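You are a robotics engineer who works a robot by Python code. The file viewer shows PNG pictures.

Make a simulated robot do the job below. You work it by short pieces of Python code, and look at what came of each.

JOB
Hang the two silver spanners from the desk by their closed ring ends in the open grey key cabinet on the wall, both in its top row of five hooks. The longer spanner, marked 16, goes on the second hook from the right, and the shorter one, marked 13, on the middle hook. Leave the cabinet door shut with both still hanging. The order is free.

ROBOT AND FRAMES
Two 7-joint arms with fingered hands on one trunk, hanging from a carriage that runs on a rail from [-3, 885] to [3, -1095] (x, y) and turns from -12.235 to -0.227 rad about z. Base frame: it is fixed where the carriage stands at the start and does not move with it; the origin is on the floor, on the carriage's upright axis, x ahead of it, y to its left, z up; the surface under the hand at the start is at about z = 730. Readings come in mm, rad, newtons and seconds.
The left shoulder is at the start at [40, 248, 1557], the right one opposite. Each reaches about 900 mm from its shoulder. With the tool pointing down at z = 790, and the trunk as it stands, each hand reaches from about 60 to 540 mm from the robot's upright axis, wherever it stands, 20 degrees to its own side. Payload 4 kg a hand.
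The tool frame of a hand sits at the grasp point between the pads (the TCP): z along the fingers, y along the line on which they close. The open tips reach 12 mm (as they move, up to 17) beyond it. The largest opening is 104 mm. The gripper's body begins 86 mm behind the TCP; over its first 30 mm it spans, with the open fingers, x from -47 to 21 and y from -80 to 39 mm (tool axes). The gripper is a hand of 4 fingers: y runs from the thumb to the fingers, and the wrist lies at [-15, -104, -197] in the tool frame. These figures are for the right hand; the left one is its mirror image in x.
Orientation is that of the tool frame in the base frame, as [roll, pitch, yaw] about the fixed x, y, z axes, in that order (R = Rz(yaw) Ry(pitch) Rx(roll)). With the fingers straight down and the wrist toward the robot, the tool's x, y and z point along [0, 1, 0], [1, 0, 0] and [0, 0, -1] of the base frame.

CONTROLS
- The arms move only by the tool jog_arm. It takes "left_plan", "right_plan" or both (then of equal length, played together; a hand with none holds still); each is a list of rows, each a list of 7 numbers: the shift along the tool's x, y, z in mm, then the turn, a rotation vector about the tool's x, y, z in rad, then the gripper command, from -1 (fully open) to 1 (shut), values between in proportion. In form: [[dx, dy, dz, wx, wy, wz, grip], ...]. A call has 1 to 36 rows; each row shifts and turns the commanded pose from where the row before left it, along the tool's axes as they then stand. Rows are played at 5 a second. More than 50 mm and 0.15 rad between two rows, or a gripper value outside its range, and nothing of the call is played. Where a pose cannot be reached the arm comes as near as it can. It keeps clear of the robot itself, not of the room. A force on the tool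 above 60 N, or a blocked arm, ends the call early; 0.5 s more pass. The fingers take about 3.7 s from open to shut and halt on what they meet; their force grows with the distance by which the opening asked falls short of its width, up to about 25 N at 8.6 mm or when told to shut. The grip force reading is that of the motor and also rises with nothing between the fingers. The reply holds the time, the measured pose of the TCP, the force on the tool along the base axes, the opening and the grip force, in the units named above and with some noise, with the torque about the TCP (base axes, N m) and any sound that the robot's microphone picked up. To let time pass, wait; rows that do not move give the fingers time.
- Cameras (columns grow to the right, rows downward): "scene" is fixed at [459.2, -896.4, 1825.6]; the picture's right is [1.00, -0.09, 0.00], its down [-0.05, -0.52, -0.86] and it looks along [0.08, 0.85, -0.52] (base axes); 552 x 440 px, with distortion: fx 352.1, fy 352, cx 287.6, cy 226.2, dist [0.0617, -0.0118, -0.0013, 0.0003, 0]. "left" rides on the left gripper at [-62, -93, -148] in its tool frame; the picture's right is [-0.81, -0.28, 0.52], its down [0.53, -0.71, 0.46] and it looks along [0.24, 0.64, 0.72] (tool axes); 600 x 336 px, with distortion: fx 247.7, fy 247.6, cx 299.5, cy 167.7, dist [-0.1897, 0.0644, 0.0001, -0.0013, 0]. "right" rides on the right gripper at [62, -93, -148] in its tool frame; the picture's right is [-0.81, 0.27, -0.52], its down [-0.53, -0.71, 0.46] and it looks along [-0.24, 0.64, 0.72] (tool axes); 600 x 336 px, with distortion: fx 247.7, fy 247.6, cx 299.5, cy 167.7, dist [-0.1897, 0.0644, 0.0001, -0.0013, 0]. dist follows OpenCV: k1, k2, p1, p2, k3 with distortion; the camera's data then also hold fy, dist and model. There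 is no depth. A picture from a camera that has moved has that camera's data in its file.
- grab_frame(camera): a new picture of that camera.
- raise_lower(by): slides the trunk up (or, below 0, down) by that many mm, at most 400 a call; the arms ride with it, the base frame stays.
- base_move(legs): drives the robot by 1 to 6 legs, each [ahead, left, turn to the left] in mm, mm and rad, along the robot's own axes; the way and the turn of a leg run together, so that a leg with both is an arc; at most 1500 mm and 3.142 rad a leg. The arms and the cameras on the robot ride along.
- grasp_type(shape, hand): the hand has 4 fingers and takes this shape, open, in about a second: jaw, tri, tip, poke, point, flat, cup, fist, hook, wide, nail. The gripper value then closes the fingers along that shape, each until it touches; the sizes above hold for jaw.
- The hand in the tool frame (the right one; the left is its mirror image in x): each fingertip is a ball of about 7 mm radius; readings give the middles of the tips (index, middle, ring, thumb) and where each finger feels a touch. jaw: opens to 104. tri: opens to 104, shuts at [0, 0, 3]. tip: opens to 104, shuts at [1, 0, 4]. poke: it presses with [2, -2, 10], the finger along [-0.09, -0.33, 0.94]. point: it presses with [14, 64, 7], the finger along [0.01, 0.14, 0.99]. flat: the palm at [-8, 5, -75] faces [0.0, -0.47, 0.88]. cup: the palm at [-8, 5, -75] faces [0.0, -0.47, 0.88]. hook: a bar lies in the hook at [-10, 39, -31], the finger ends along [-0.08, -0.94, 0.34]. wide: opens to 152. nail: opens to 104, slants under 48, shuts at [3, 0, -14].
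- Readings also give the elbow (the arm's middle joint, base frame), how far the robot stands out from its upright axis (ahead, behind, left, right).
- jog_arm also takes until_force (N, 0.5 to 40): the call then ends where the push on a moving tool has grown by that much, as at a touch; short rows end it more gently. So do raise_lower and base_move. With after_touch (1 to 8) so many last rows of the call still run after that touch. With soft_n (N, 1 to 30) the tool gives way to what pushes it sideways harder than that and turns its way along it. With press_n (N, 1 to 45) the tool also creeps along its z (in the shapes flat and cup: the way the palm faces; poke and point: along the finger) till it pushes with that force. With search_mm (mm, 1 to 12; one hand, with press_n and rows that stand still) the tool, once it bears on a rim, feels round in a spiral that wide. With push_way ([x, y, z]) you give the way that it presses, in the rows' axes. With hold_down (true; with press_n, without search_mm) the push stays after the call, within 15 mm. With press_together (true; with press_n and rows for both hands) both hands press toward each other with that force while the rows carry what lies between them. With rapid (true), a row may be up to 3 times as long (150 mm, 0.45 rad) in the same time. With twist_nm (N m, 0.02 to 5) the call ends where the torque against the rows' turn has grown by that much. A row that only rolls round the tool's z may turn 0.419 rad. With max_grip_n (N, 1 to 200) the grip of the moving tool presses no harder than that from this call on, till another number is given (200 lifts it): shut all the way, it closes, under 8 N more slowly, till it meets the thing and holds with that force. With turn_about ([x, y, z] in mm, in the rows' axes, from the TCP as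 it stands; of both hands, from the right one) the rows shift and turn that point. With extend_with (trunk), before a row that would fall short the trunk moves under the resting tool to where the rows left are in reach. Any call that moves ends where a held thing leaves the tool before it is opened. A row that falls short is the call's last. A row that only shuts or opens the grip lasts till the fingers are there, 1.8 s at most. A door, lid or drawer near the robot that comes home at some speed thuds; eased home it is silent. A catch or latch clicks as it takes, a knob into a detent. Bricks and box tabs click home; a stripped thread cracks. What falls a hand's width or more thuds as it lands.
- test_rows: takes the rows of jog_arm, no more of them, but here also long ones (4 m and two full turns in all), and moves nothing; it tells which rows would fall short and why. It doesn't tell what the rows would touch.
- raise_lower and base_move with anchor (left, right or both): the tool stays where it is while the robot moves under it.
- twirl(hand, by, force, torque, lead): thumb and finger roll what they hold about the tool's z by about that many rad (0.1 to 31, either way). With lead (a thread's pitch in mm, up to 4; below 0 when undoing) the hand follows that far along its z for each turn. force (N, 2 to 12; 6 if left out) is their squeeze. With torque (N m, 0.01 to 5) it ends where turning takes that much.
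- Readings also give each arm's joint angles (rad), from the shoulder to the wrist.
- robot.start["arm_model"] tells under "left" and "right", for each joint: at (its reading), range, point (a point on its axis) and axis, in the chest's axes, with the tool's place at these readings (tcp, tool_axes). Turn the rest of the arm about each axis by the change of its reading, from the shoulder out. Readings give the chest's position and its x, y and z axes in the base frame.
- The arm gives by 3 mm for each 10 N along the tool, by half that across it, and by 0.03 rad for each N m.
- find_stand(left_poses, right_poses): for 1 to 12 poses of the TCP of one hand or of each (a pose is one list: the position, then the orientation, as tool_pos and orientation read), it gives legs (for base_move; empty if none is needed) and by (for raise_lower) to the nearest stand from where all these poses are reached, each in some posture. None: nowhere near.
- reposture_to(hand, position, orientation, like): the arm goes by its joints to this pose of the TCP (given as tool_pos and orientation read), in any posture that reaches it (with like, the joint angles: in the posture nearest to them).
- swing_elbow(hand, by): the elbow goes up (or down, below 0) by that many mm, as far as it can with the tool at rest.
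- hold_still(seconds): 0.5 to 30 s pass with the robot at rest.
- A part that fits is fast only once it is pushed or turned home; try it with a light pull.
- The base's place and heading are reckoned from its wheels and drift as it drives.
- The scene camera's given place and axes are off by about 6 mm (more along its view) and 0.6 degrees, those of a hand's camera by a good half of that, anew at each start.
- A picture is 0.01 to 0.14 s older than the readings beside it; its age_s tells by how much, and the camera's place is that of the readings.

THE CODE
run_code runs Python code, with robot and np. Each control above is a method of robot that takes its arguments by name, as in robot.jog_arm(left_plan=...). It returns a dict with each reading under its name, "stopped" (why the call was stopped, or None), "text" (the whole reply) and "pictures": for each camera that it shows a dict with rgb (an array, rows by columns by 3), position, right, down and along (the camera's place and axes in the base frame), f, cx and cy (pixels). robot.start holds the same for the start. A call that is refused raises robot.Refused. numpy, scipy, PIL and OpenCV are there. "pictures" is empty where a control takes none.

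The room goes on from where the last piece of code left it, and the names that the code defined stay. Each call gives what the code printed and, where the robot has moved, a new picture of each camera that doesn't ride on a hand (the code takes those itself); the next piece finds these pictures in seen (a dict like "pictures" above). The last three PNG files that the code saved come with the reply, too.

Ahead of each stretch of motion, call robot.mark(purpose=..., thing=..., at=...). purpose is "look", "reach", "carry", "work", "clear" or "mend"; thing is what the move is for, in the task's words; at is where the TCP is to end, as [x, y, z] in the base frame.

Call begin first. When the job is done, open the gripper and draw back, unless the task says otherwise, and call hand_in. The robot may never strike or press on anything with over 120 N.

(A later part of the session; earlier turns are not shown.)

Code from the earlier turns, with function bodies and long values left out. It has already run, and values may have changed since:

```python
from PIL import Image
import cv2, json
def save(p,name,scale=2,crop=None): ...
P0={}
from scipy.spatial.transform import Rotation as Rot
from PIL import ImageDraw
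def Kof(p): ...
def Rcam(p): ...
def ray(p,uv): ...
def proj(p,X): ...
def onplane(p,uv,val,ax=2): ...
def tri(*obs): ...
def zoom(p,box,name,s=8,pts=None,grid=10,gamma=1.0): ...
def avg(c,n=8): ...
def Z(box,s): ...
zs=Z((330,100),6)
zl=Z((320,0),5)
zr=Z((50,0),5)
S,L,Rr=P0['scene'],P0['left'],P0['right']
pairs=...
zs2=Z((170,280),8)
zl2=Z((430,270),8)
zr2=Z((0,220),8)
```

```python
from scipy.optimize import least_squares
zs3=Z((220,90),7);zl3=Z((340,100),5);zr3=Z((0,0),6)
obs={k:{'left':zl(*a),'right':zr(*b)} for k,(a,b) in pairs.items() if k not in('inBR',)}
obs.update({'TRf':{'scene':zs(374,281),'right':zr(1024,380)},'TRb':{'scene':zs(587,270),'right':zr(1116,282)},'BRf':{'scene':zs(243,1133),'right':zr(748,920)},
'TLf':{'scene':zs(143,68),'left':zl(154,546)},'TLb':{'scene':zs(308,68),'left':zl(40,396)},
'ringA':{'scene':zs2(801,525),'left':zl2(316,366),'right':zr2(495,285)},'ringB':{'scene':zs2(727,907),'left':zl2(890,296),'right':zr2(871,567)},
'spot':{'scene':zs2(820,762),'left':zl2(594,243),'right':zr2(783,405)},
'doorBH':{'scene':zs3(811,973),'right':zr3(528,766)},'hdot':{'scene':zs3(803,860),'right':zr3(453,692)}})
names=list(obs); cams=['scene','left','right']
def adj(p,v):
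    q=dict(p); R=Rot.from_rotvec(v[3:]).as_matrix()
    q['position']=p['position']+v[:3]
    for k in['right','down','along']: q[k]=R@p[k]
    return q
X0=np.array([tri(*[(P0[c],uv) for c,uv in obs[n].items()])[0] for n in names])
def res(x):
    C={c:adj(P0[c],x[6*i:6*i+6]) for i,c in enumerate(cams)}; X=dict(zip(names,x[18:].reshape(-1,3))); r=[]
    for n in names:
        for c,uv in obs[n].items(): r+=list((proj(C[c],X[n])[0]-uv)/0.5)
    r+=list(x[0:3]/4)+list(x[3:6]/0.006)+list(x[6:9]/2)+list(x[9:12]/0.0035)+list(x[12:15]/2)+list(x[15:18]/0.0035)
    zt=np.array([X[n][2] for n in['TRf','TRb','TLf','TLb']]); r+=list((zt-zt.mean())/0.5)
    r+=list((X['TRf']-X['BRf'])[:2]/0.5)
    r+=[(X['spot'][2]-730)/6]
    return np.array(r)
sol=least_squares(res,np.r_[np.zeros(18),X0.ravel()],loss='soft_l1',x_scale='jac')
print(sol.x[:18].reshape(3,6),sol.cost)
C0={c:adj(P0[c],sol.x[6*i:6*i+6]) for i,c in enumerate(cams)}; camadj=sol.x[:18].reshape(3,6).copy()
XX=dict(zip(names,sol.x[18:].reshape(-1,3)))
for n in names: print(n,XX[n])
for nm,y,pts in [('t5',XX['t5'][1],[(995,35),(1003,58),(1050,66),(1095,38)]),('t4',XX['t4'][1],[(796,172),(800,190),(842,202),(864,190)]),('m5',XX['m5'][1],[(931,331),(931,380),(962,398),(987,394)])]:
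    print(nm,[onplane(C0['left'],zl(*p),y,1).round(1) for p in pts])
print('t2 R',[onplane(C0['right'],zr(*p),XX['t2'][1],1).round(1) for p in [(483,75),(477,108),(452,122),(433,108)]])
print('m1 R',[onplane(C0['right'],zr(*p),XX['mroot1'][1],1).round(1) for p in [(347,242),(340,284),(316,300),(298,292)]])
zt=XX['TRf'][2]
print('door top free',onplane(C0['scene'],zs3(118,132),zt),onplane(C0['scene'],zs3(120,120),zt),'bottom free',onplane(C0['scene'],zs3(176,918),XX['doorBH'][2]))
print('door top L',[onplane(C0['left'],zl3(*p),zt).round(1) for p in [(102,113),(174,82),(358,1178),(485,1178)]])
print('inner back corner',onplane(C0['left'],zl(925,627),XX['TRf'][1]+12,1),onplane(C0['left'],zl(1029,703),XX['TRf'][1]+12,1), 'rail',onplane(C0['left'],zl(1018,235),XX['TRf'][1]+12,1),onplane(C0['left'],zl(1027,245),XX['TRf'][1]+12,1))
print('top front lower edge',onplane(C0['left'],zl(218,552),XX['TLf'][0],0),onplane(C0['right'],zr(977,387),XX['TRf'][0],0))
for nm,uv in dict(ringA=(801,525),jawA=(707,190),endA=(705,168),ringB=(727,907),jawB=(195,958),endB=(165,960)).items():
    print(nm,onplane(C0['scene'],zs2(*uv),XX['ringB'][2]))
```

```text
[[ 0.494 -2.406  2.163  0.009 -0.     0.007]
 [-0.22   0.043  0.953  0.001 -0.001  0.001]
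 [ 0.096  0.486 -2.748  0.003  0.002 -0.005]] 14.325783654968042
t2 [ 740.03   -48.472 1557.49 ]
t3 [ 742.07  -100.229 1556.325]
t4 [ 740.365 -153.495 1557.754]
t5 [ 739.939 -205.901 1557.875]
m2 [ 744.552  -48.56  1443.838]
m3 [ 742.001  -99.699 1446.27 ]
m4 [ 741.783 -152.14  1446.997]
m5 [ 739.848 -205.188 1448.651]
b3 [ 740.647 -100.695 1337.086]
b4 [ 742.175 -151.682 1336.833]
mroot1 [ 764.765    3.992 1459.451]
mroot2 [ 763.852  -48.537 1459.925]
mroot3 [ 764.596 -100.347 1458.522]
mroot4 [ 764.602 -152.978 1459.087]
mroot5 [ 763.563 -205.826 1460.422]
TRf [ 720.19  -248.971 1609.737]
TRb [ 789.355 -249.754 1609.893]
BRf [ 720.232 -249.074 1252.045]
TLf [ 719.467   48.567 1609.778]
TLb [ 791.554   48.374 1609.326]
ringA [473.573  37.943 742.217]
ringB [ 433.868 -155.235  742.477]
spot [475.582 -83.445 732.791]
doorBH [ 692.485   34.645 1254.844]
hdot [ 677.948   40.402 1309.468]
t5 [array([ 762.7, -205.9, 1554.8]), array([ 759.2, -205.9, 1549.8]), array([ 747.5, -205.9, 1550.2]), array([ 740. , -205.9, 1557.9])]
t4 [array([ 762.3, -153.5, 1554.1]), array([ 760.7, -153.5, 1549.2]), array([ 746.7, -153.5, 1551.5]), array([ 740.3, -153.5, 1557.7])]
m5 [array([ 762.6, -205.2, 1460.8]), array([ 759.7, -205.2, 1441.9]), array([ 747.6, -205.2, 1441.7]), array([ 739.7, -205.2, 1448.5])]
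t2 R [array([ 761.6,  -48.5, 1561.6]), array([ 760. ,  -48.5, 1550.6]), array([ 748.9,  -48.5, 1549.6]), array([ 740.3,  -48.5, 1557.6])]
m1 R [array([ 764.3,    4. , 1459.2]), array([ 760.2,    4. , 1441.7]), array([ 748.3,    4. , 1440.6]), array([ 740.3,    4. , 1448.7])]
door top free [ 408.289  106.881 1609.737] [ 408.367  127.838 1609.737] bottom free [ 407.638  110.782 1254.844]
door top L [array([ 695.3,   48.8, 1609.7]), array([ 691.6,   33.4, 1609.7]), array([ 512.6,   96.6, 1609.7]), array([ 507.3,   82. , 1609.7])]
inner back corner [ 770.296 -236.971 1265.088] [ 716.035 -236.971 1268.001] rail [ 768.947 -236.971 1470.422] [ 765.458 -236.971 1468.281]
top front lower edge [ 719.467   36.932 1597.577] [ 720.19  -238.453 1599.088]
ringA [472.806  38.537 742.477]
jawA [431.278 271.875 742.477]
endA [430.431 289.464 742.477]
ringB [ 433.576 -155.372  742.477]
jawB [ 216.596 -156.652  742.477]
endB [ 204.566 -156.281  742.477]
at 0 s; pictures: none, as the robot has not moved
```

```python
from scipy.spatial.transform import Slerp
from scipy.interpolate import CubicSpline, PchipInterpolator
AM=robot.start['arm_model']
ST=dict(robot.start)
def upd(r):
    for k,v in r.items():
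        if k!='pictures': ST[k]=v
    return r
def pose(h,r=None):
    r=r or ST
    return np.array(r[h+'_tool_pos'],float),Rot.from_euler('xyz',r[h+'_orientation']).as_matrix()
def fk(h,q,chest=None,axes=None):
    m=AM[h]; R=np.eye(3); t=np.zeros(3); pts=[]
    for i in range(7):
        a=np.array(m['axis'][i]);a=a/np.linalg.norm(a);p=np.array(m['point'][i])
        pts.append(R@p+t)
        Ri=Rot.from_rotvec(a*(q[i]-m['at'][i])).as_matrix()
        t=R@(p-Ri@p)+t; R=R@Ri
    tcp=R@np.array(m['tcp'])+t; Rt=R@np.array(m['tool_axes']).T
    c=np.array(ST['chest position'] if chest is None else chest); A=np.array(ST['chest axes'] if axes is None else axes).T
    return A@tcp+c,A@Rt,np.array(pts)@A.T+c
def ik(h,p,R,q0,chest=None,w=1.0):
    rg=np.array(AM[h]['range'])
    def f(q):
        t,Rt,_=fk(h,q,chest); return np.r_[t-p,300*Rot.from_matrix(Rt@R.T).as_rotvec(),w*(q-q0)]
    s=least_squares(f,np.clip(q0,rg[:,0]+1e-3,rg[:,1]-1e-3),bounds=(rg[:,0],rg[:,1]))
    return s.x,np.linalg.norm(s.fun[:6])
def frame(x,z):
    z=np.array(z,float);z/=np.linalg.norm(z);x=np.array(x,float);x-=z*(x@z);x/=np.linalg.norm(x)
    return np.array([x,np.cross(z,x),z]).T
def rows_from(poses,grips):
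    rows=[]
    for (p0,R0),(p1,R1),g in zip(poses[:-1],poses[1:],grips):
        rows.append([*map(float,R0.T@(p1-p0)),*map(float,Rot.from_matrix(R0.T@R1).as_rotvec()),float(g)])
    return rows
def smooth_path(way,n=None,vmax=42,wmax=0.13,ease=True):
    # way: list of (p,R); returns poses along a smooth curve with eased ends
    P=np.array([w[0] for w in way],float); Rs=Rot.from_matrix([w[1] for w in way])
    seg=np.maximum(np.linalg.norm(np.diff(P,axis=0),axis=1)/vmax,(Rs[:-1].inv()*Rs[1:]).magnitude()/wmax)+1e-6
    s=np.r_[0,np.cumsum(seg)]
    cs=PchipInterpolator(s,P) if len(way)>2 else (lambda u:P[0]+np.outer(u/s[-1],P[1]-P[0]))
    sl=Slerp(s,Rs)
    n=n or max(1,int(np.ceil(s[-1]))+(2 if ease else 0))
    while True:
        v=np.ones(n)
        if ease and n>=5: v[0]=v[-1]=.35; v[1]=v[-2]=.7
        elif ease and n>=3: v[0]=v[-1]=.6
        u=np.clip(np.r_[0,np.cumsum(v)]/v.sum()*s[-1],0,s[-1])
        ps=list(zip(cs(u),sl(u).as_matrix()))
        rr=np.array(rows_from(ps,[0]*n))
        if np.linalg.norm(rr[:,:3],axis=1).max()<49.5 and np.linalg.norm(rr[:,3:6],axis=1).max()<.148: return ps
        n+=1
for h in['left','right']: print(fk(h,ST[h+'_joint angles'])[0],ST[h+'_tool_pos'])
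RB=frame([1,0,0],[0,0,-1]); RA=frame([-.175,.985,0],[0,0,-1])
th=np.radians(7.3)
up=np.array([0,np.sin(th),np.cos(th)])
RhB=frame(up,[1,0,0]); RhA=frame(-up,[1,0,0])
def simpath(h,way,q,chest):
    for i,(p,R) in enumerate(smooth_path(way)):
        q,e=ik(h,p,R,q,chest)
        if i%4==0 or e>2: print(i,p.round(),q.round(2),round(e,1),'elb',fk(h,q,chest)[2][3].round())
    print('end',q.round(2),round(e,1),fk(h,q,chest)[2][[3,5]].round())
    return q
ch=[0,0,1450]
q=simpath('right',[pose('right'),(np.array([300,-156,830.]),RB),(np.array([300,-156,728.]),RB)],np.array(ST['right_joint angles']),ch)
q=simpath('right',[(np.array([300,-156,728.]),RB),(np.array([300,-156,830.]),RB),(np.array([660,-116,1420.]),RhB),(np.array([762,-116,1420.]),RhB)],q,ch)
r=robot.test_rows(right_plan=rows_from([pose('right'),(np.array([300,-156,830.]),RB),(np.array([300,-156,728.]),RB),(np.array([300,-156,830.]),RB),(np.array([660,-116,1420.]),RhB),(np.array([762,-116,1420.]),RhB)],[-1]*5)); print(r['text'])
def P6(p,R): return [*map(float,p),*map(float,Rot.from_matrix(R).as_euler('xyz'))]
print(robot.find_stand(right_poses=[P6([300,-156,725],RB),P6([762,-116,1420],RhB)])['text'])
print(robot.find_stand(left_poses=[P6([450,170,725],RA),P6([762,-169,1420],RhA)])['text'])
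print(robot.find_stand(left_poses=[P6([450,170,725],RA),P6([762,-169,1420],RhA)],right_poses=[P6([300,-156,725],RB),P6([762,-116,1420],RhB)])['text'])
```

```text
[ 611.608  126.111 1650.393] [611.5, 125.6, 1651.5]
[ 531.964 -347.873 1674.796] [533.1, -348.6, 1674.4]
0 [ 533. -349. 1674.] [ 2.    0.75 -0.9   1.25 -1.91  2.   -2.78] 0.0 elb [ 262. -452. 1573.]
4 [ 474. -300. 1561.] [ 1.8   0.99 -0.93  1.86 -1.81  2.01 -2.22] 0.0 elb [ 230. -505. 1513.]
8 [ 409. -246. 1409.] [ 1.67  1.09 -1.13  2.36 -1.83  2.01 -1.54] 0.0 elb [ 212. -523. 1480.]
11 [ 370. -214. 1292.] [ 1.67  0.99 -1.51  2.51 -1.95  2.   -1.01] 5.2 elb [ 242. -503. 1473.]
12 [ 359. -205. 1253.] [ 1.72  0.91 -1.7   2.51 -1.97  1.96 -0.82] 7.8 elb [ 260. -487. 1478.]
13 [ 348. -196. 1214.] [ 1.69  0.84 -1.83  2.51 -2.03  1.94 -0.64] 4.2 elb [ 277. -471. 1470.]
16 [ 323. -175. 1095.] [ 1.41  0.66 -1.99  2.36 -2.2   1.94 -0.27] 0.0 elb [ 309. -424. 1395.]
20 [ 304. -159.  935.] [ 1.08  0.47 -2.06  1.93 -2.3   1.79 -0.01] 0.0 elb [ 300. -370. 1296.]
24 [ 300. -156.  772.] [ 0.8   0.25 -2.07  1.31 -2.34  1.5  -0.01] 0.0 elb [ 260. -303. 1215.]
end [ 0.71  0.16 -2.08  1.08 -2.35  1.4  -0.06] 0.0 [[ 241. -275. 1195.]
 [ 285.  -52.  925.]]
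0 [ 300. -156.  728.] [ 0.71  0.16 -2.08  1.08 -2.35  1.4  -0.06] 0.0 elb [ 241. -275. 1195.]
4 [ 300. -156.  846.] [ 0.91  0.36 -2.05  1.62 -2.33  1.66  0.09] 0.0 elb [ 279. -338. 1247.]
8 [ 332. -150. 1012.] [ 1.15  0.44 -2.05  2.1  -2.4   2.01  0.39] 0.0 elb [ 313. -363. 1314.]
12 [ 404. -138. 1186.] [ 1.76  0.29 -2.15  2.29 -2.07  2.01  0.65] 0.0 elb [ 356. -318. 1493.]
16 [ 505. -125. 1331.] [ 2.07  0.29 -2.13  2.18 -2.14  2.    0.53] 0.0 elb [ 327. -316. 1588.]
20 [ 619. -117. 1413.] [ 2.13  0.21 -2.25  1.88 -2.42  1.88  0.5 ] 0.0 elb [ 324. -292. 1604.]
24 [ 747. -116. 1420.] [ 1.98  0.07 -2.33  1.36 -2.56  1.62  0.44] 0.0 elb [ 347. -250. 1559.]
end [ 1.95  0.06 -2.34  1.29 -2.56  1.58  0.42] 0.0 [[ 350. -244. 1551.]
 [ 565.  -14. 1392.]]
right hand would fall short: row 2 (row 2: the arm is stretched; short by 31.0 mm and 0.0 rad; another posture of the arm reaches the last pose; with extend_with the robot looks for a place from which the rows are in reach)
right fingertips at the last pose, as now bent (base frame): [[765.0, -172.0, 1433.0], [766.0, -176.0, 1417.0], [762.0, -178.0, 1400.0], [764.0, -57.0, 1412.0]]
legs: [[0.0, 0.0, 0.262]]
by: -200.0
legs: [[0.7, -222.1, 0.0], [0.0, 0.0, -0.262]]
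by: -200.0
legs: None
by: None
at 0 s; pictures: scene
```

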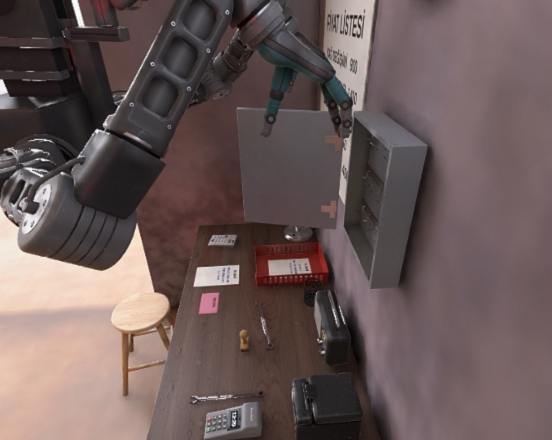

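```python
def brief(r,h):
    print('t',r.get('clock'),'stop',r.get('stopped'),'|',h,r[h+'_tool_pos'],r[h+'_orientation'],'F',r[h+'_contact_force'],'T',r[h+'_ft_torque'],'w',r[h+'_width'],'gf',r[h+'_grasp_force'])
    print('  tips',r[h+'_fingertips'],'q',r[h+'_joint angles'],'elb',r[h+'_elbow'],'chest',r['chest position'])
    extra={k:v for k,v in r.items() if k not in robot.start}
    if extra: print('  extra',extra)
def g_of(w): return 1-2*w/104.
robot.mark(purpose='reach',thing='shorter spanner, marked 13',at=[301,-156,722])
r=upd(robot.grasp_type(shape='nail',hand='right')); brief(r,'right')
ps=smooth_path([pose('right'),(np.array([420,-215,1280.]),Slerp([0,1],Rot.from_matrix([pose('right')[1],RB]))(.55).as_matrix()),(np.array([301,-156,900.]),RB)])
n=len(ps)-1
rows=rows_from(ps,np.minimum(np.linspace(-1,0.9,n),g_of(28)))
t=robot.test_rows(right_plan=rows); print(n,t['text'])
if 'fall short' not in t['text']:
    r=upd(robot.jog_arm(right_plan=rows)); print(r['text'])
    R1=avg('right'); save(R1,'a.png',2); R1['pose']=pose('right')
```

```text
t 0.9 stop None | right [533.1, -348.6, 1674.4] [3.142, -0.001, 1.571] F [0.6, 0.4, 0.0] T [-0.02, -0.02, 0.05] w 103.0 gf 0.1
  tips [[0.8, 57.4, 2.2], [-8.7, -3.2, -42.7], [-24.6, -7.1, -50.8], [0.0, -58.8, 2.6]] q [1.721, 0.962, -0.848, 1.613, -1.847, 1.874, -2.634] elb [238.1, -498.2, 1610.3] chest [-0.6, 0.1, 1556.7]
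22 every row is in reach
right fingertips at the last pose, as now bent (base frame): [[301.0, -214.0, 897.0], [292.0, -153.0, 943.0], [276.0, -149.0, 950.0], [301.0, -97.0, 898.0]]
clock: 5.8
left_tool_pos: [611.5, 125.5, 1651.5]
left_orientation: [3.142, 0.0, 1.571]
left_contact_force: [0.1, 0.9, -0.5]
left_ft_torque: [-0.02, -0.01, 0.0]
left_width: 103.5
left_grasp_force: 0.2
left_shape: jaw
left_fingertips: [[-5.9, 58.1, 3.0], [10.8, 58.3, 3.7], [28.5, 60.4, -0.1], [0.0, -59.7, 2.1]]
left_joint angles: [1.794, 0.445, -1.056, 1.374, 1.126, -1.789, 0.78]
left_elbow: [332.8, 361.4, 1636.9]
right_tool_pos: [300.4, -155.3, 898.4]
right_orientation: [-3.141, -0.002, 0.002]
right_contact_force: [0.2, -0.5, 0.2]
right_ft_torque: [0.04, -0.01, 0.03]
right_width: 27.8
right_grasp_force: 0.1
right_shape: nail
right_fingertips: [[1.9, 21.3, -13.9], [-9.1, -4.0, -47.9], [-25.0, -7.0, -55.0], [1.9, -20.6, -15.1]]
right_joint angles: [0.812, 0.297, -2.028, 1.396, -2.363, 1.564, -0.01]
right_elbow: [264.3, -318.9, 1325.6]
right joints allow a turn about the tool's z of: [4.014, -1.047]
trunk travel left (down, up): [-679.0, 84.0]
robot x, y, heading: [1.9, 0.2, 0.001]
stands out: [688.0, 94.0, 447.0, 397.0]
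chest position: [0.4, 0.1, 1555.5]
chest axes: [[1.0, 0.0, 0.0001], [0.0, 1.0, 0.0], [-0.0001, 0.0, 1.0]]
at 6 s; pictures: scene, a.png
```

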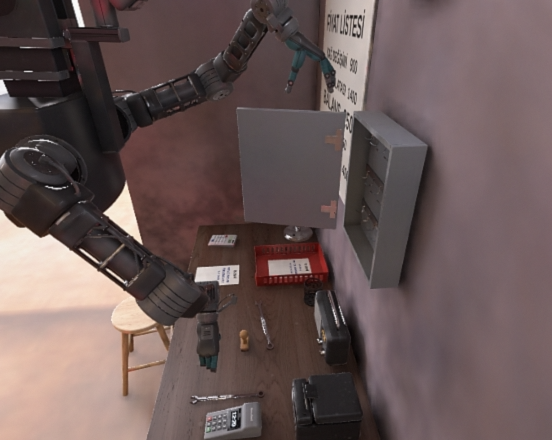

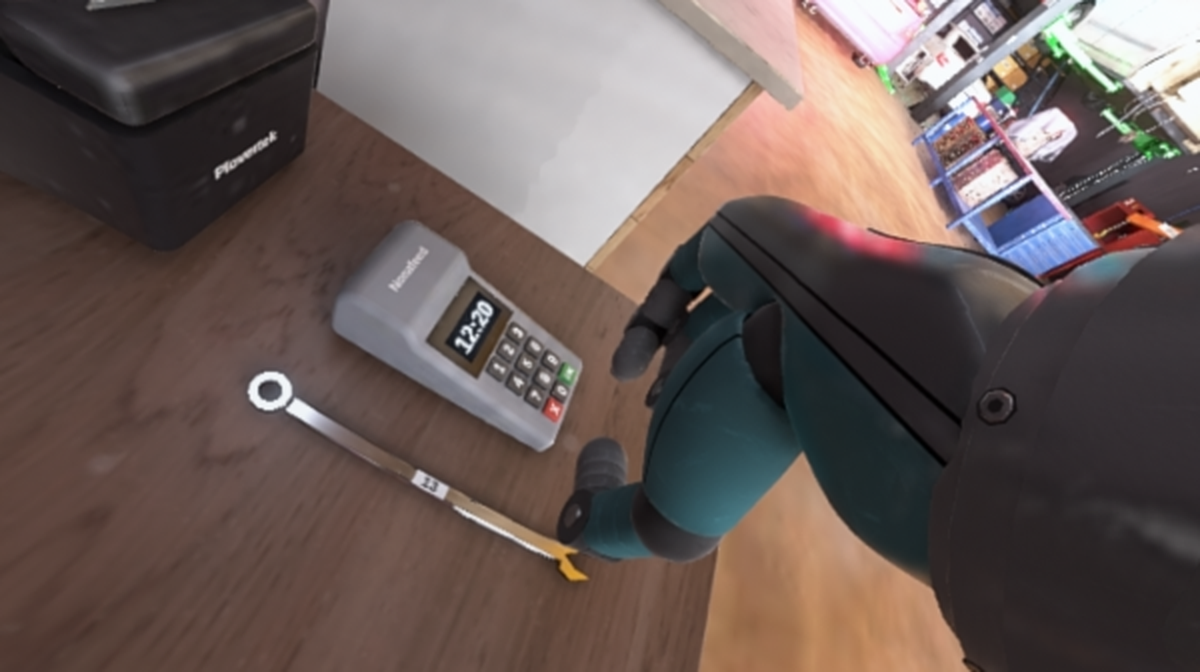

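```python
r=upd(robot.raise_lower(by=-100,anchor='left')); print(r['text'])
R2=avg('right'); R2['pose']=pose('right'); save(R2,'a.png',2)
zoom(R1,(110,140,340,300),'b.png',6)
zoom(R2,(110,110,380,290),'c.png',5)
```

```text
clock: 8.0
left_tool_pos: [611.4, 125.6, 1651.6]
left_orientation: [3.142, 0.0, 1.571]
left_contact_force: [0.8, -0.2, -1.0]
left_ft_torque: [0.05, -0.01, -0.02]
left_width: 103.5
left_grasp_force: 0.1
left_shape: jaw
left_fingertips: [[-5.9, 58.1, 3.0], [10.8, 58.3, 3.7], [28.5, 60.4, -0.1], [0.0, -59.7, 2.1]]
left_joint angles: [2.002, 0.293, -1.042, 1.028, 1.14, -1.847, 0.621]
left_elbow: [322.9, 318.4, 1603.8]
right_tool_pos: [300.6, -155.5, 799.8]
right_orientation: [3.141, 0.0, 0.003]
right_contact_force: [0.4, 0.0, 0.2]
right_ft_torque: [0.0, 0.02, 0.03]
right_width: 27.8
right_grasp_force: 0.0
right_shape: nail
right_fingertips: [[1.9, 21.3, -13.9], [-9.1, -4.0, -47.9], [-25.0, -7.0, -55.0], [1.9, -20.6, -15.1]]
right_joint angles: [0.806, 0.298, -2.023, 1.393, -2.37, 1.564, -0.014]
right_elbow: [259.1, -314.0, 1225.9]
trunk travel left (down, up): [-579.0, 184.0]
robot x, y, heading: [1.9, 0.2, 0.001]
stands out: [688.0, 94.0, 400.0, 397.0]
chest position: [0.4, 0.7, 1457.6]
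chest axes: [[1.0, 0.0, -0.0001], [0.0, 1.0, 0.0], [0.0001, 0.0, 1.0]]
at 8 s; pictures: scene, a.png, b.png, c.png
```

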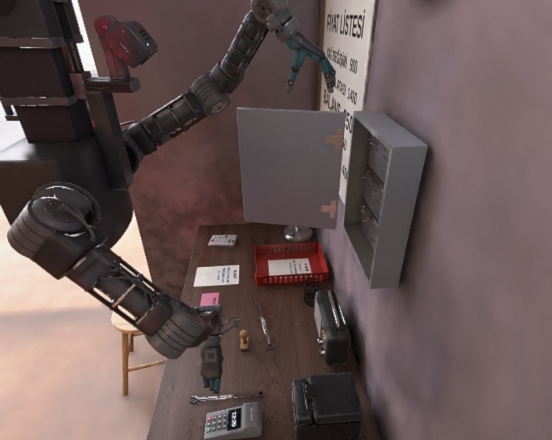

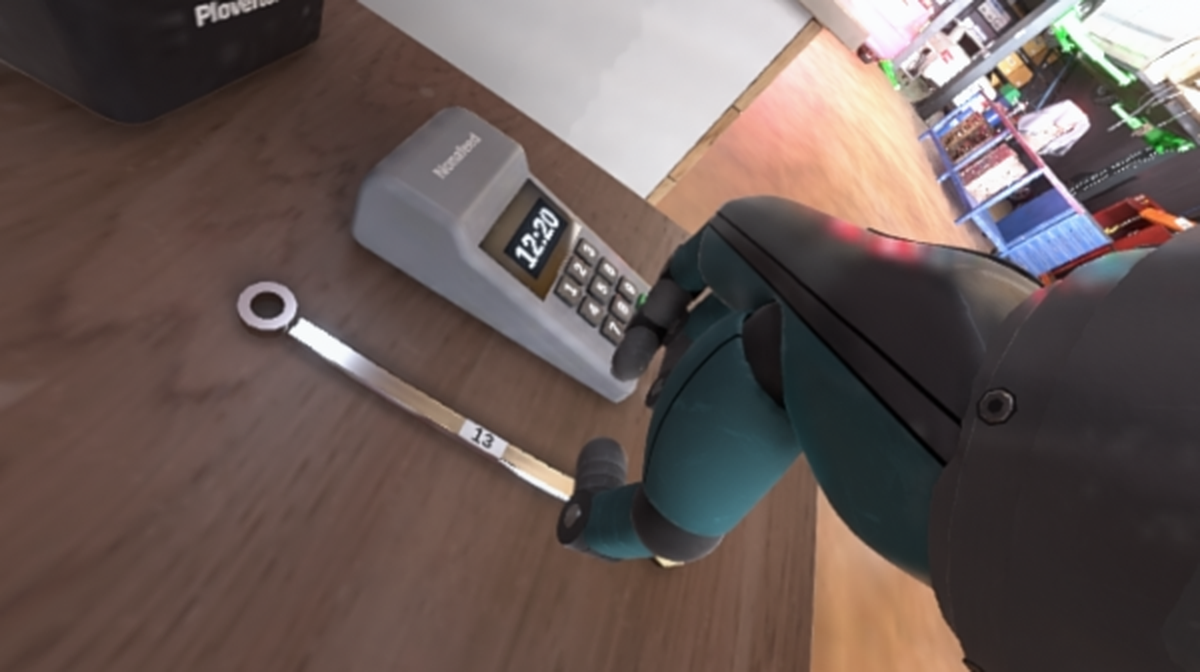

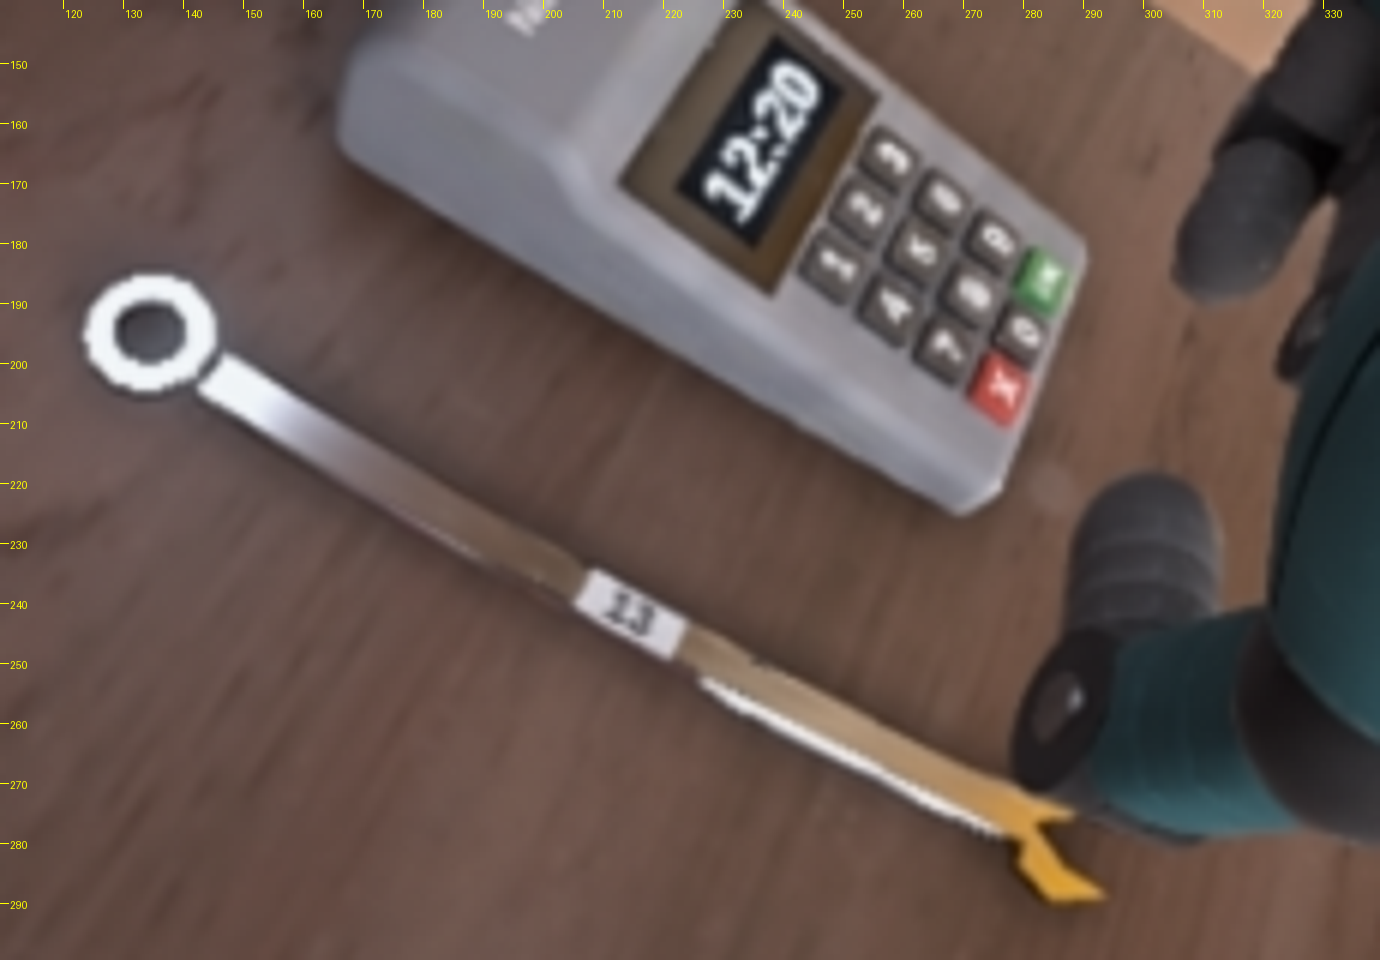

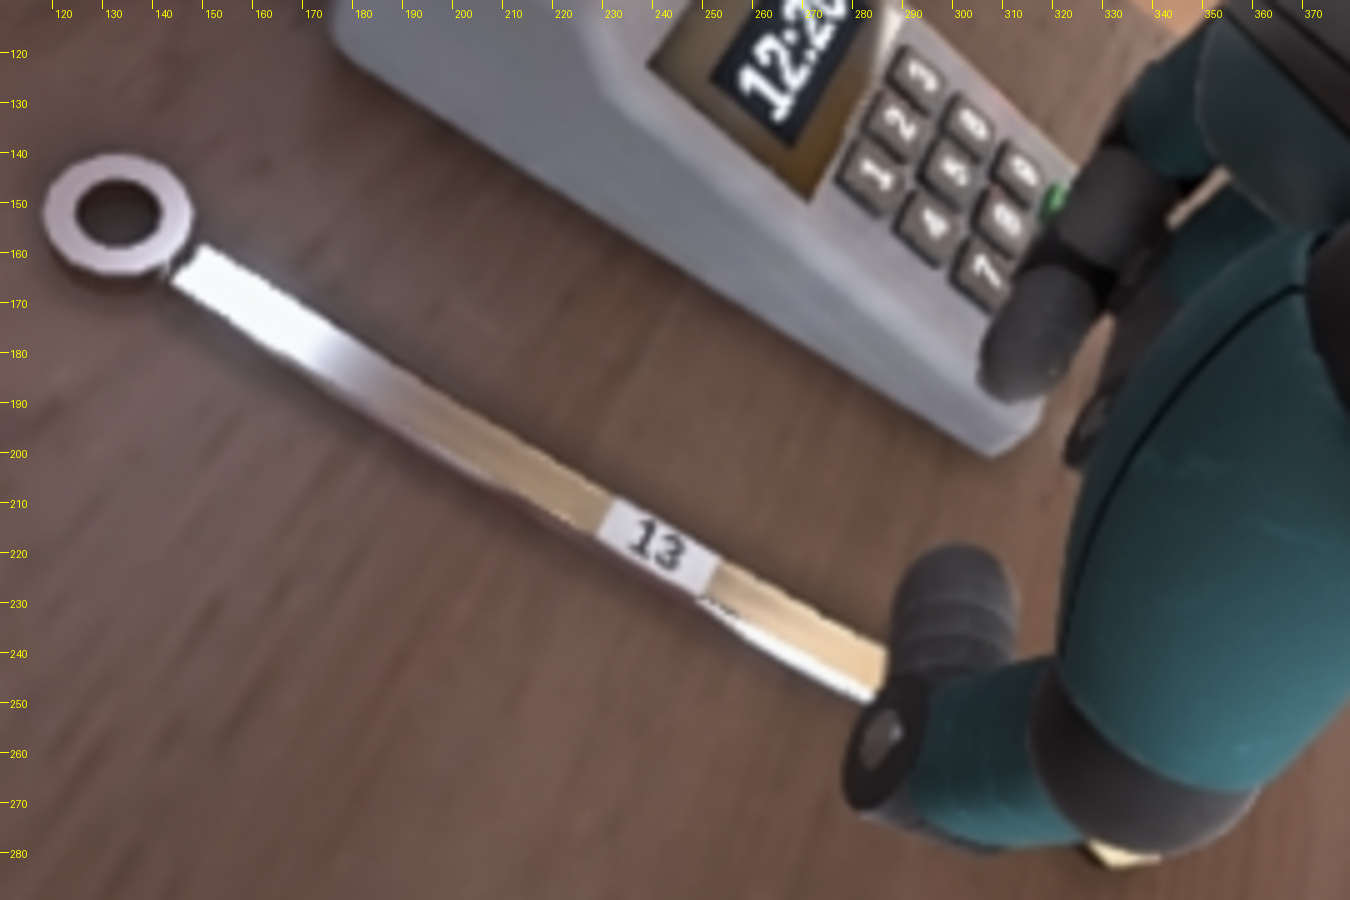

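```python
z1=Z((110,140),6);z2=Z((110,110),5)
for nm,a,b in [('ring',(150.5,332),(118,213)),('lab1',(593,568),(615,497)),('lab2',(572,602),(594,536)),('lab3',(688,622),(723,557)),('lab4',(667,660),(701,598)),('scr1',(617,184),(648,63)),('scr2',(772,298),(808,205)),('poscorner',(960,516),(991,458))]:
    print(nm,*tri((R1,z1(*a)),(R2,z2(*b))))
for zz in (738,):
  for nm,a in dict(ring=(150.5,332),jawthroat=(1034,826),tip1=(1076,816),tip2=(1106,896),c2=(1052,899),c3=(1018,862),e1=(1000,776),e2=(985,820),pos=(345,155)).items(): print(nm,onplane(R1,z1(*a),zz))
  for nm,a in dict(ring=(118,213),oL=(42,213),oR=(194,213),iL=(76,213),iR=(162,213),oT=(118,153),oB=(118,274),iT=(118,179),iB=(118,248),s1=(202,243),s2=(171,281),s3=(886,651),s4=(875,691)).items(): print(nm,onplane(R2,z2(*a),zz))
p,R=pose('right'); tips=np.array(ST['right_fingertips'])@R.T+p
uv=proj(R2,tips); print(uv)
print('cam in tool',R.T@(R2['position']-p),(Rcam(R2)@R))
zoom(R2,(270,150,350,280),'a.png',8,pts=uv,gamma=.6)
```

```text
ring [ 438.785 -159.363  737.643] [0.202 0.202]
lab1 [ 338.092 -165.303  732.302] [0.431 0.431]
lab2 [ 338.128 -157.222  730.433] [0.667 0.667]
lab3 [ 315.806 -162.729  738.868] [0.522 0.522]
lab4 [ 316.067 -153.813  737.855] [0.461 0.461]
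scr1 [ 376.339 -224.148  773.88 ] [0.059 0.059]
scr2 [ 335.376 -227.377  761.634] [0.288 0.288]
poscorner [ 268.859 -217.22   735.919] [0.541 0.541]
ring [ 438.541 -159.378  738.   ]
jawthroat [ 226.463 -158.15   738.   ]
tip1 [ 217.38  -164.497  738.   ]
tip2 [ 204.113 -150.773  738.   ]
c2 [ 216.683 -145.022  738.   ]
c3 [ 227.325 -149.26   738.   ]
e1 [ 238.22  -164.987  738.   ]
e2 [ 238.058 -154.513  738.   ]
pos [ 430.693 -214.808  738.   ]
ring [ 438.814 -159.073  738.   ]
oL [ 448.218 -151.59   738.   ]
oR [ 428.998 -166.887  738.   ]
iL [ 444.064 -154.895  738.   ]
iR [ 433.179 -163.557  738.   ]
oT [ 446.404 -168.76   738.   ]
oB [ 431.531 -149.622  738.   ]
iT [ 443.06  -164.512  738.   ]
iB [ 434.584 -153.604  738.   ]
s1 [ 424.34  -162.816  738.   ]
s2 [ 423.964 -153.677  738.   ]
s3 [ 277.768 -162.428  738.   ]
s4 [ 277.162 -153.939  738.   ]
[[313.608 184.082]
 [349.336 202.097]
 [375.928 214.684]
 [298.983 232.061]]
cam in tool [  62.379  -92.725 -149.055] [[-0.81   0.276 -0.517]
 [-0.533 -0.713  0.455]
 [-0.243  0.644  0.725]]
at 8 s; pictures: a.png
```

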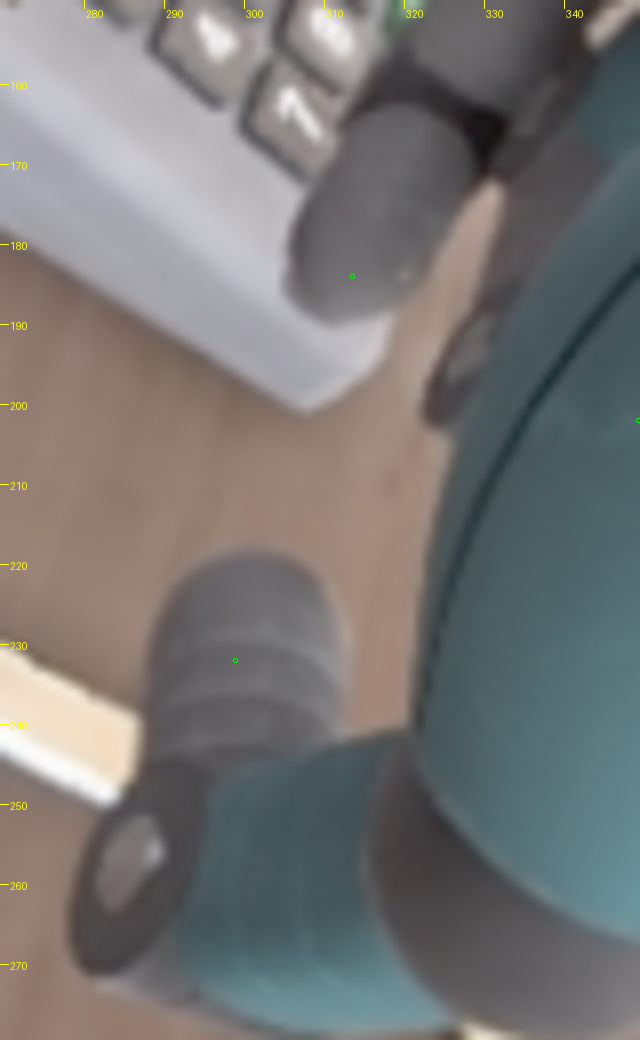

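```python
def move(h,way,grip,vmax=42,wmax=.13,n=None,test=True,show=True,ease=True,tail=0,**kw):
    ps=smooth_path([pose(h)]+[(np.array(p,float),R) for p,R in way],n=n,vmax=vmax,wmax=wmax,ease=ease); k=len(ps)-1
    gs=grip(k) if callable(grip) else [grip]*k
    rows=rows_from(ps,gs)+[[0,0,0,0,0,0,float(gs[-1])]]*tail
    if test:
        t=robot.test_rows(**{h+'_plan':rows})
        if 'fall short' in t['text']: raise RuntimeError(t['text'])
    r=upd(robot.jog_arm(**{h+'_plan':rows},**kw))
    if show: brief(r,h)
    return r
r=move('right',[([311,-157.2,729],RB)],g_of(20),vmax=22)
r=upd(robot.jog_arm(right_plan=[[0,0,0,0,0,0,g_of(20)]]*4,press_n=3)); brief(r,'right')
R3=avg('right'); R3['pose']=pose('right'); save(R3,'a.png',2); zoom(R3,(250,140,360,280),'b.png',7,gamma=.7)
```

```text
t 9.7 stop None | right [312.0, -157.1, 728.8] [3.14, 0.003, -0.005] F [0.1, 0.5, 0.1] T [-0.01, 0.02, -0.02] w 19.4 gf 0.1
  tips [[3.2, 17.5, -13.8], [-9.1, -4.0, -47.9], [-25.0, -7.6, -55.9], [1.5, -17.5, -15.0]] q [0.688, 0.148, -2.032, 1.005, -2.374, 1.388, -0.119] elb [236.0, -267.3, 1197.1] chest [0.5, 0.7, 1457.5]
  extra {"right joints allow a turn about the tool's z of": [4.363, -1.047]}
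t 10.8 stop None | right [311.5, -157.3, 724.9] [3.14, 0.003, -0.005] F [0.1, 1.0, -0.4] T [0.01, 0.01, 0.02] w 19.4 gf 0.1
  tips [[3.2, 17.5, -13.8], [-9.1, -4.0, -47.9], [-25.0, -7.6, -55.9], [1.5, -17.5, -15.0]] q [0.681, 0.138, -2.033, 0.981, -2.374, 1.377, -0.124] elb [233.7, -266.1, 1200.3] chest [0.5, 0.7, 1457.5]
  extra {'left_mean force': [0.37, 0.03, -0.05], 'right_mean force': [-0.03, -0.12, -0.11], "right joints allow a turn about the tool's z of": [4.363, -1.047]}
at 11 s; pictures: scene, a.png, b.png
```

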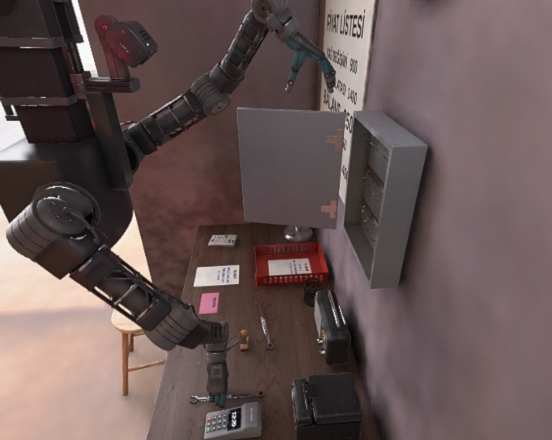

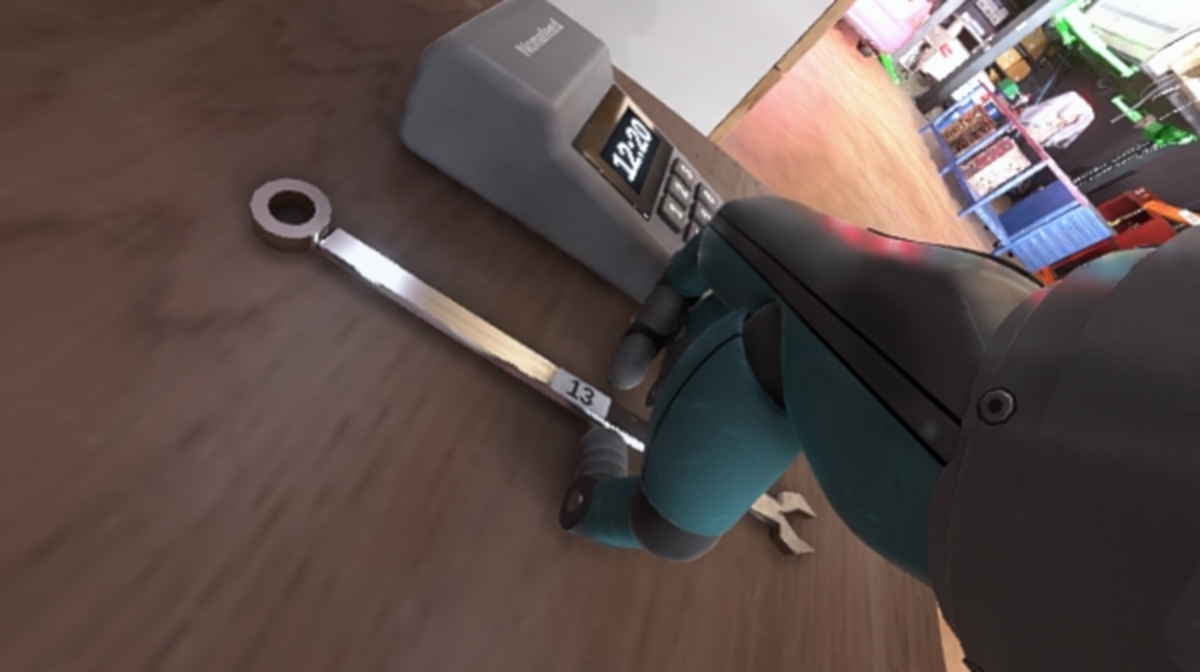

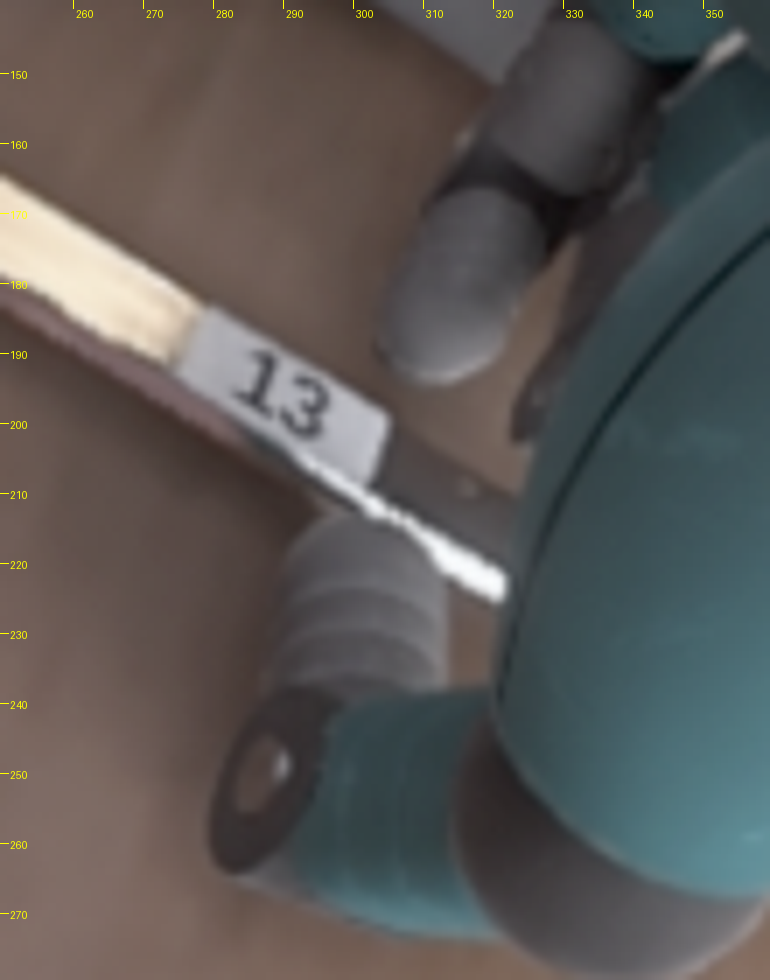

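```python
r=upd(robot.jog_arm(right_plan=[[0,0,0,0,0,0,g_of(20)]]*5,press_n=3)); brief(r,'right')
if r['right_contact_force'][2]>1.5:
    r=upd(robot.jog_arm(right_plan=[[0,0,0,0,0,0,1]]*6,press_n=3,max_grip_n=5)); brief(r,'right')
R4=avg('right'); R4['pose']=pose('right'); save(R4,'a.png',2); zoom(R4,(250,140,360,280),'b.png',7,gamma=.7); zoom(R3,(115,80,185,135),'c.png',12,gamma=.7)
```

```text
t 12.3 stop None | right [311.8, -157.6, 721.7] [3.138, 0.001, -0.007] F [-0.8, -0.7, 3.2] T [-0.02, -0.05, -0.02] w 20.0 gf 0.0
  tips [[3.2, 17.5, -13.8], [-9.1, -4.0, -47.9], [-25.0, -7.6, -55.9], [1.5, -17.5, -15.0]] q [0.674, 0.129, -2.033, 0.96, -2.374, 1.37, -0.129] elb [233.9, -262.8, 1195.7] chest [0.5, 0.5, 1457.5]
  extra {'left_mean force': [-0.06, -0.07, 0.16], 'right_mean force': [-0.29, -0.41, 1.64], 'right_touch': [[5.8, 13.3, -7.0], None, None, [1.8, -18.3, -7.0]], "right joints allow a turn about the tool's z of": [4.363, -1.047]}
t 14.3 stop None | right [311.7, -156.5, 722.2] [3.14, 0.002, -0.005] F [-1.2, 0.0, 3.0] T [-0.04, -0.01, 0.01] w 9.6 gf 5.1
  tips [[2.9, 11.4, -13.2], [-8.8, -3.3, -57.1], [-25.2, -5.6, -63.4], [3.2, -12.6, -16.0]] q [0.674, 0.129, -2.033, 0.96, -2.375, 1.368, -0.129] elb [233.9, -262.8, 1195.7] chest [0.5, 0.7, 1457.5]
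  extra {'left_mean force': [0.18, 0.06, -0.15], 'right_mean force': [-0.16, -0.18, 2.22], 'right_touch': [[2.4, 8.1, -8.8], None, None, [0.4, -7.2, -10.7]], "right joints allow a turn about the tool's z of": [4.363, -1.047]}
at 14 s; pictures: scene, a.png, b.png, c.png
```

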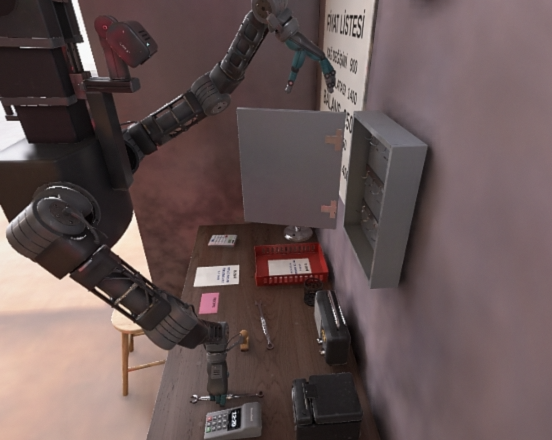

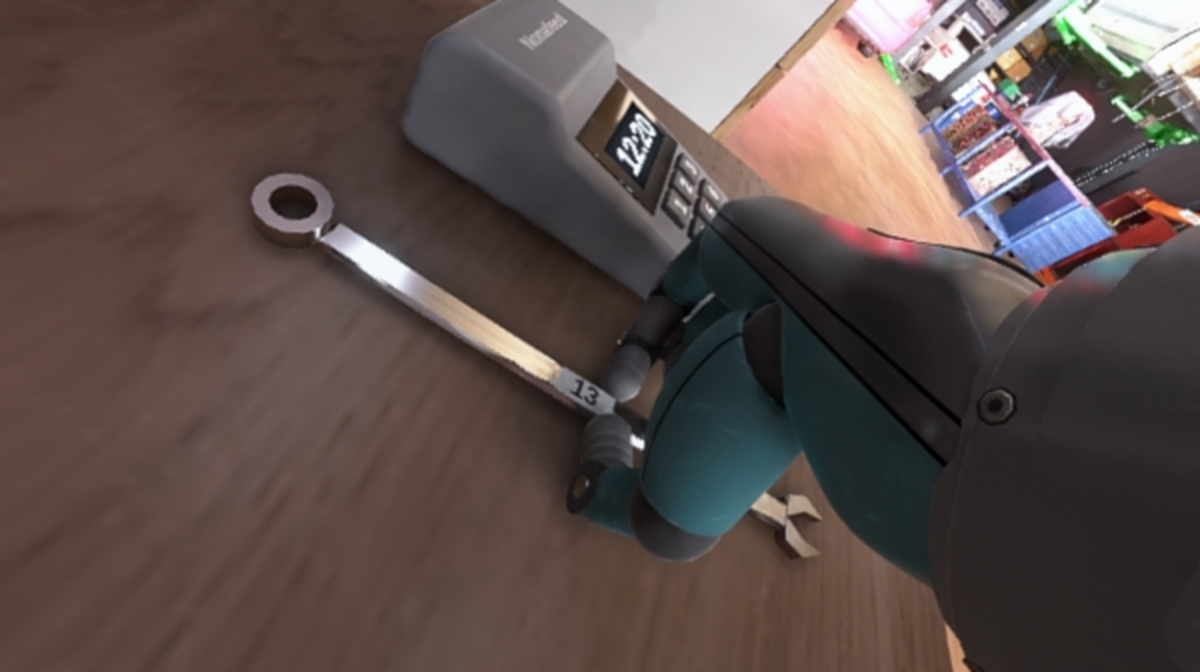

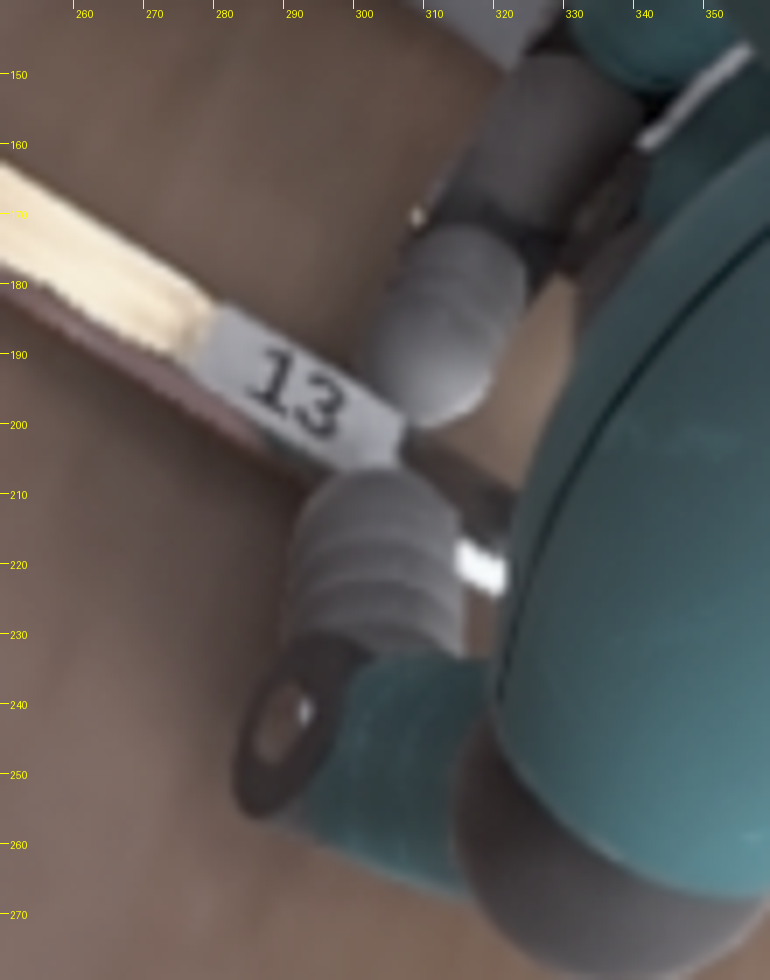

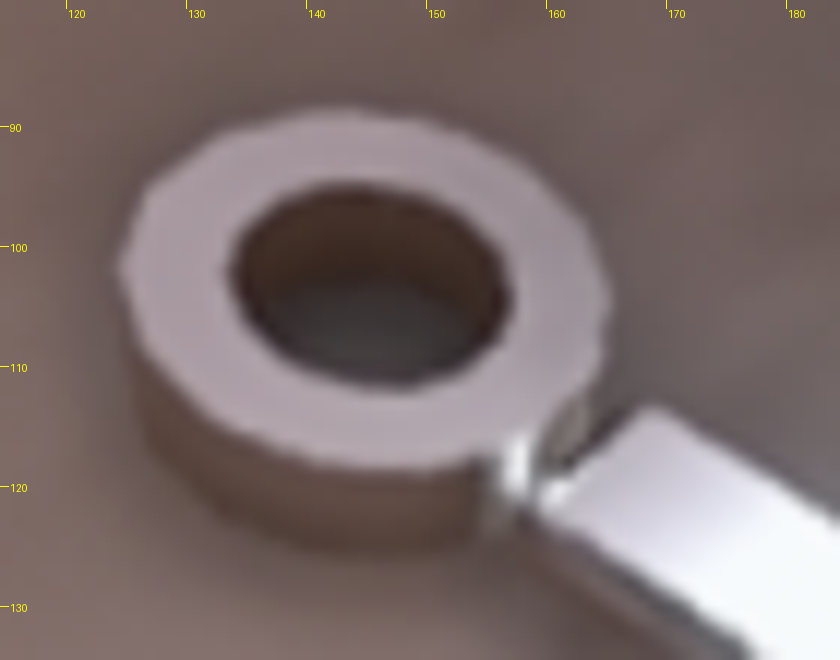

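```python
robot.mark(purpose='carry',thing='shorter spanner, marked 13',at=[762,-116,1420])
r=upd(robot.jog_arm(right_plan=[[0,0,0,0,0,0,1]]*2+[[0,0,-8,0,0,0,1]]*3,max_grip_n=14)); brief(r,'right')
R5=avg('right'); R5['pose']=pose('right'); save(R5,'a.png',2); zoom(R5,(250,140,360,280),'b.png',7,gamma=.7)
```

```text
t 15.9 stop None | right [313.2, -157.1, 744.0] [3.14, 0.002, -0.005] F [0.2, -0.2, -0.7] T [-0.02, 0.01, -0.02] w 5.5 gf 13.5
  tips [[6.4, 9.4, -12.5], [-9.1, -1.4, -58.1], [-25.1, -5.3, -65.2], [2.2, -11.9, -14.5]] q [0.721, 0.185, -2.032, 1.098, -2.37, 1.428, -0.094] elb [244.0, -280.2, 1206.2] chest [0.4, 0.7, 1457.5]
  extra {'right_touch': [[1.9, 4.2, -6.9], None, None, [1.5, -7.1, -7.8]], "right joints allow a turn about the tool's z of": [4.189, -1.047]}
at 16 s; pictures: scene, a.png, b.png
```

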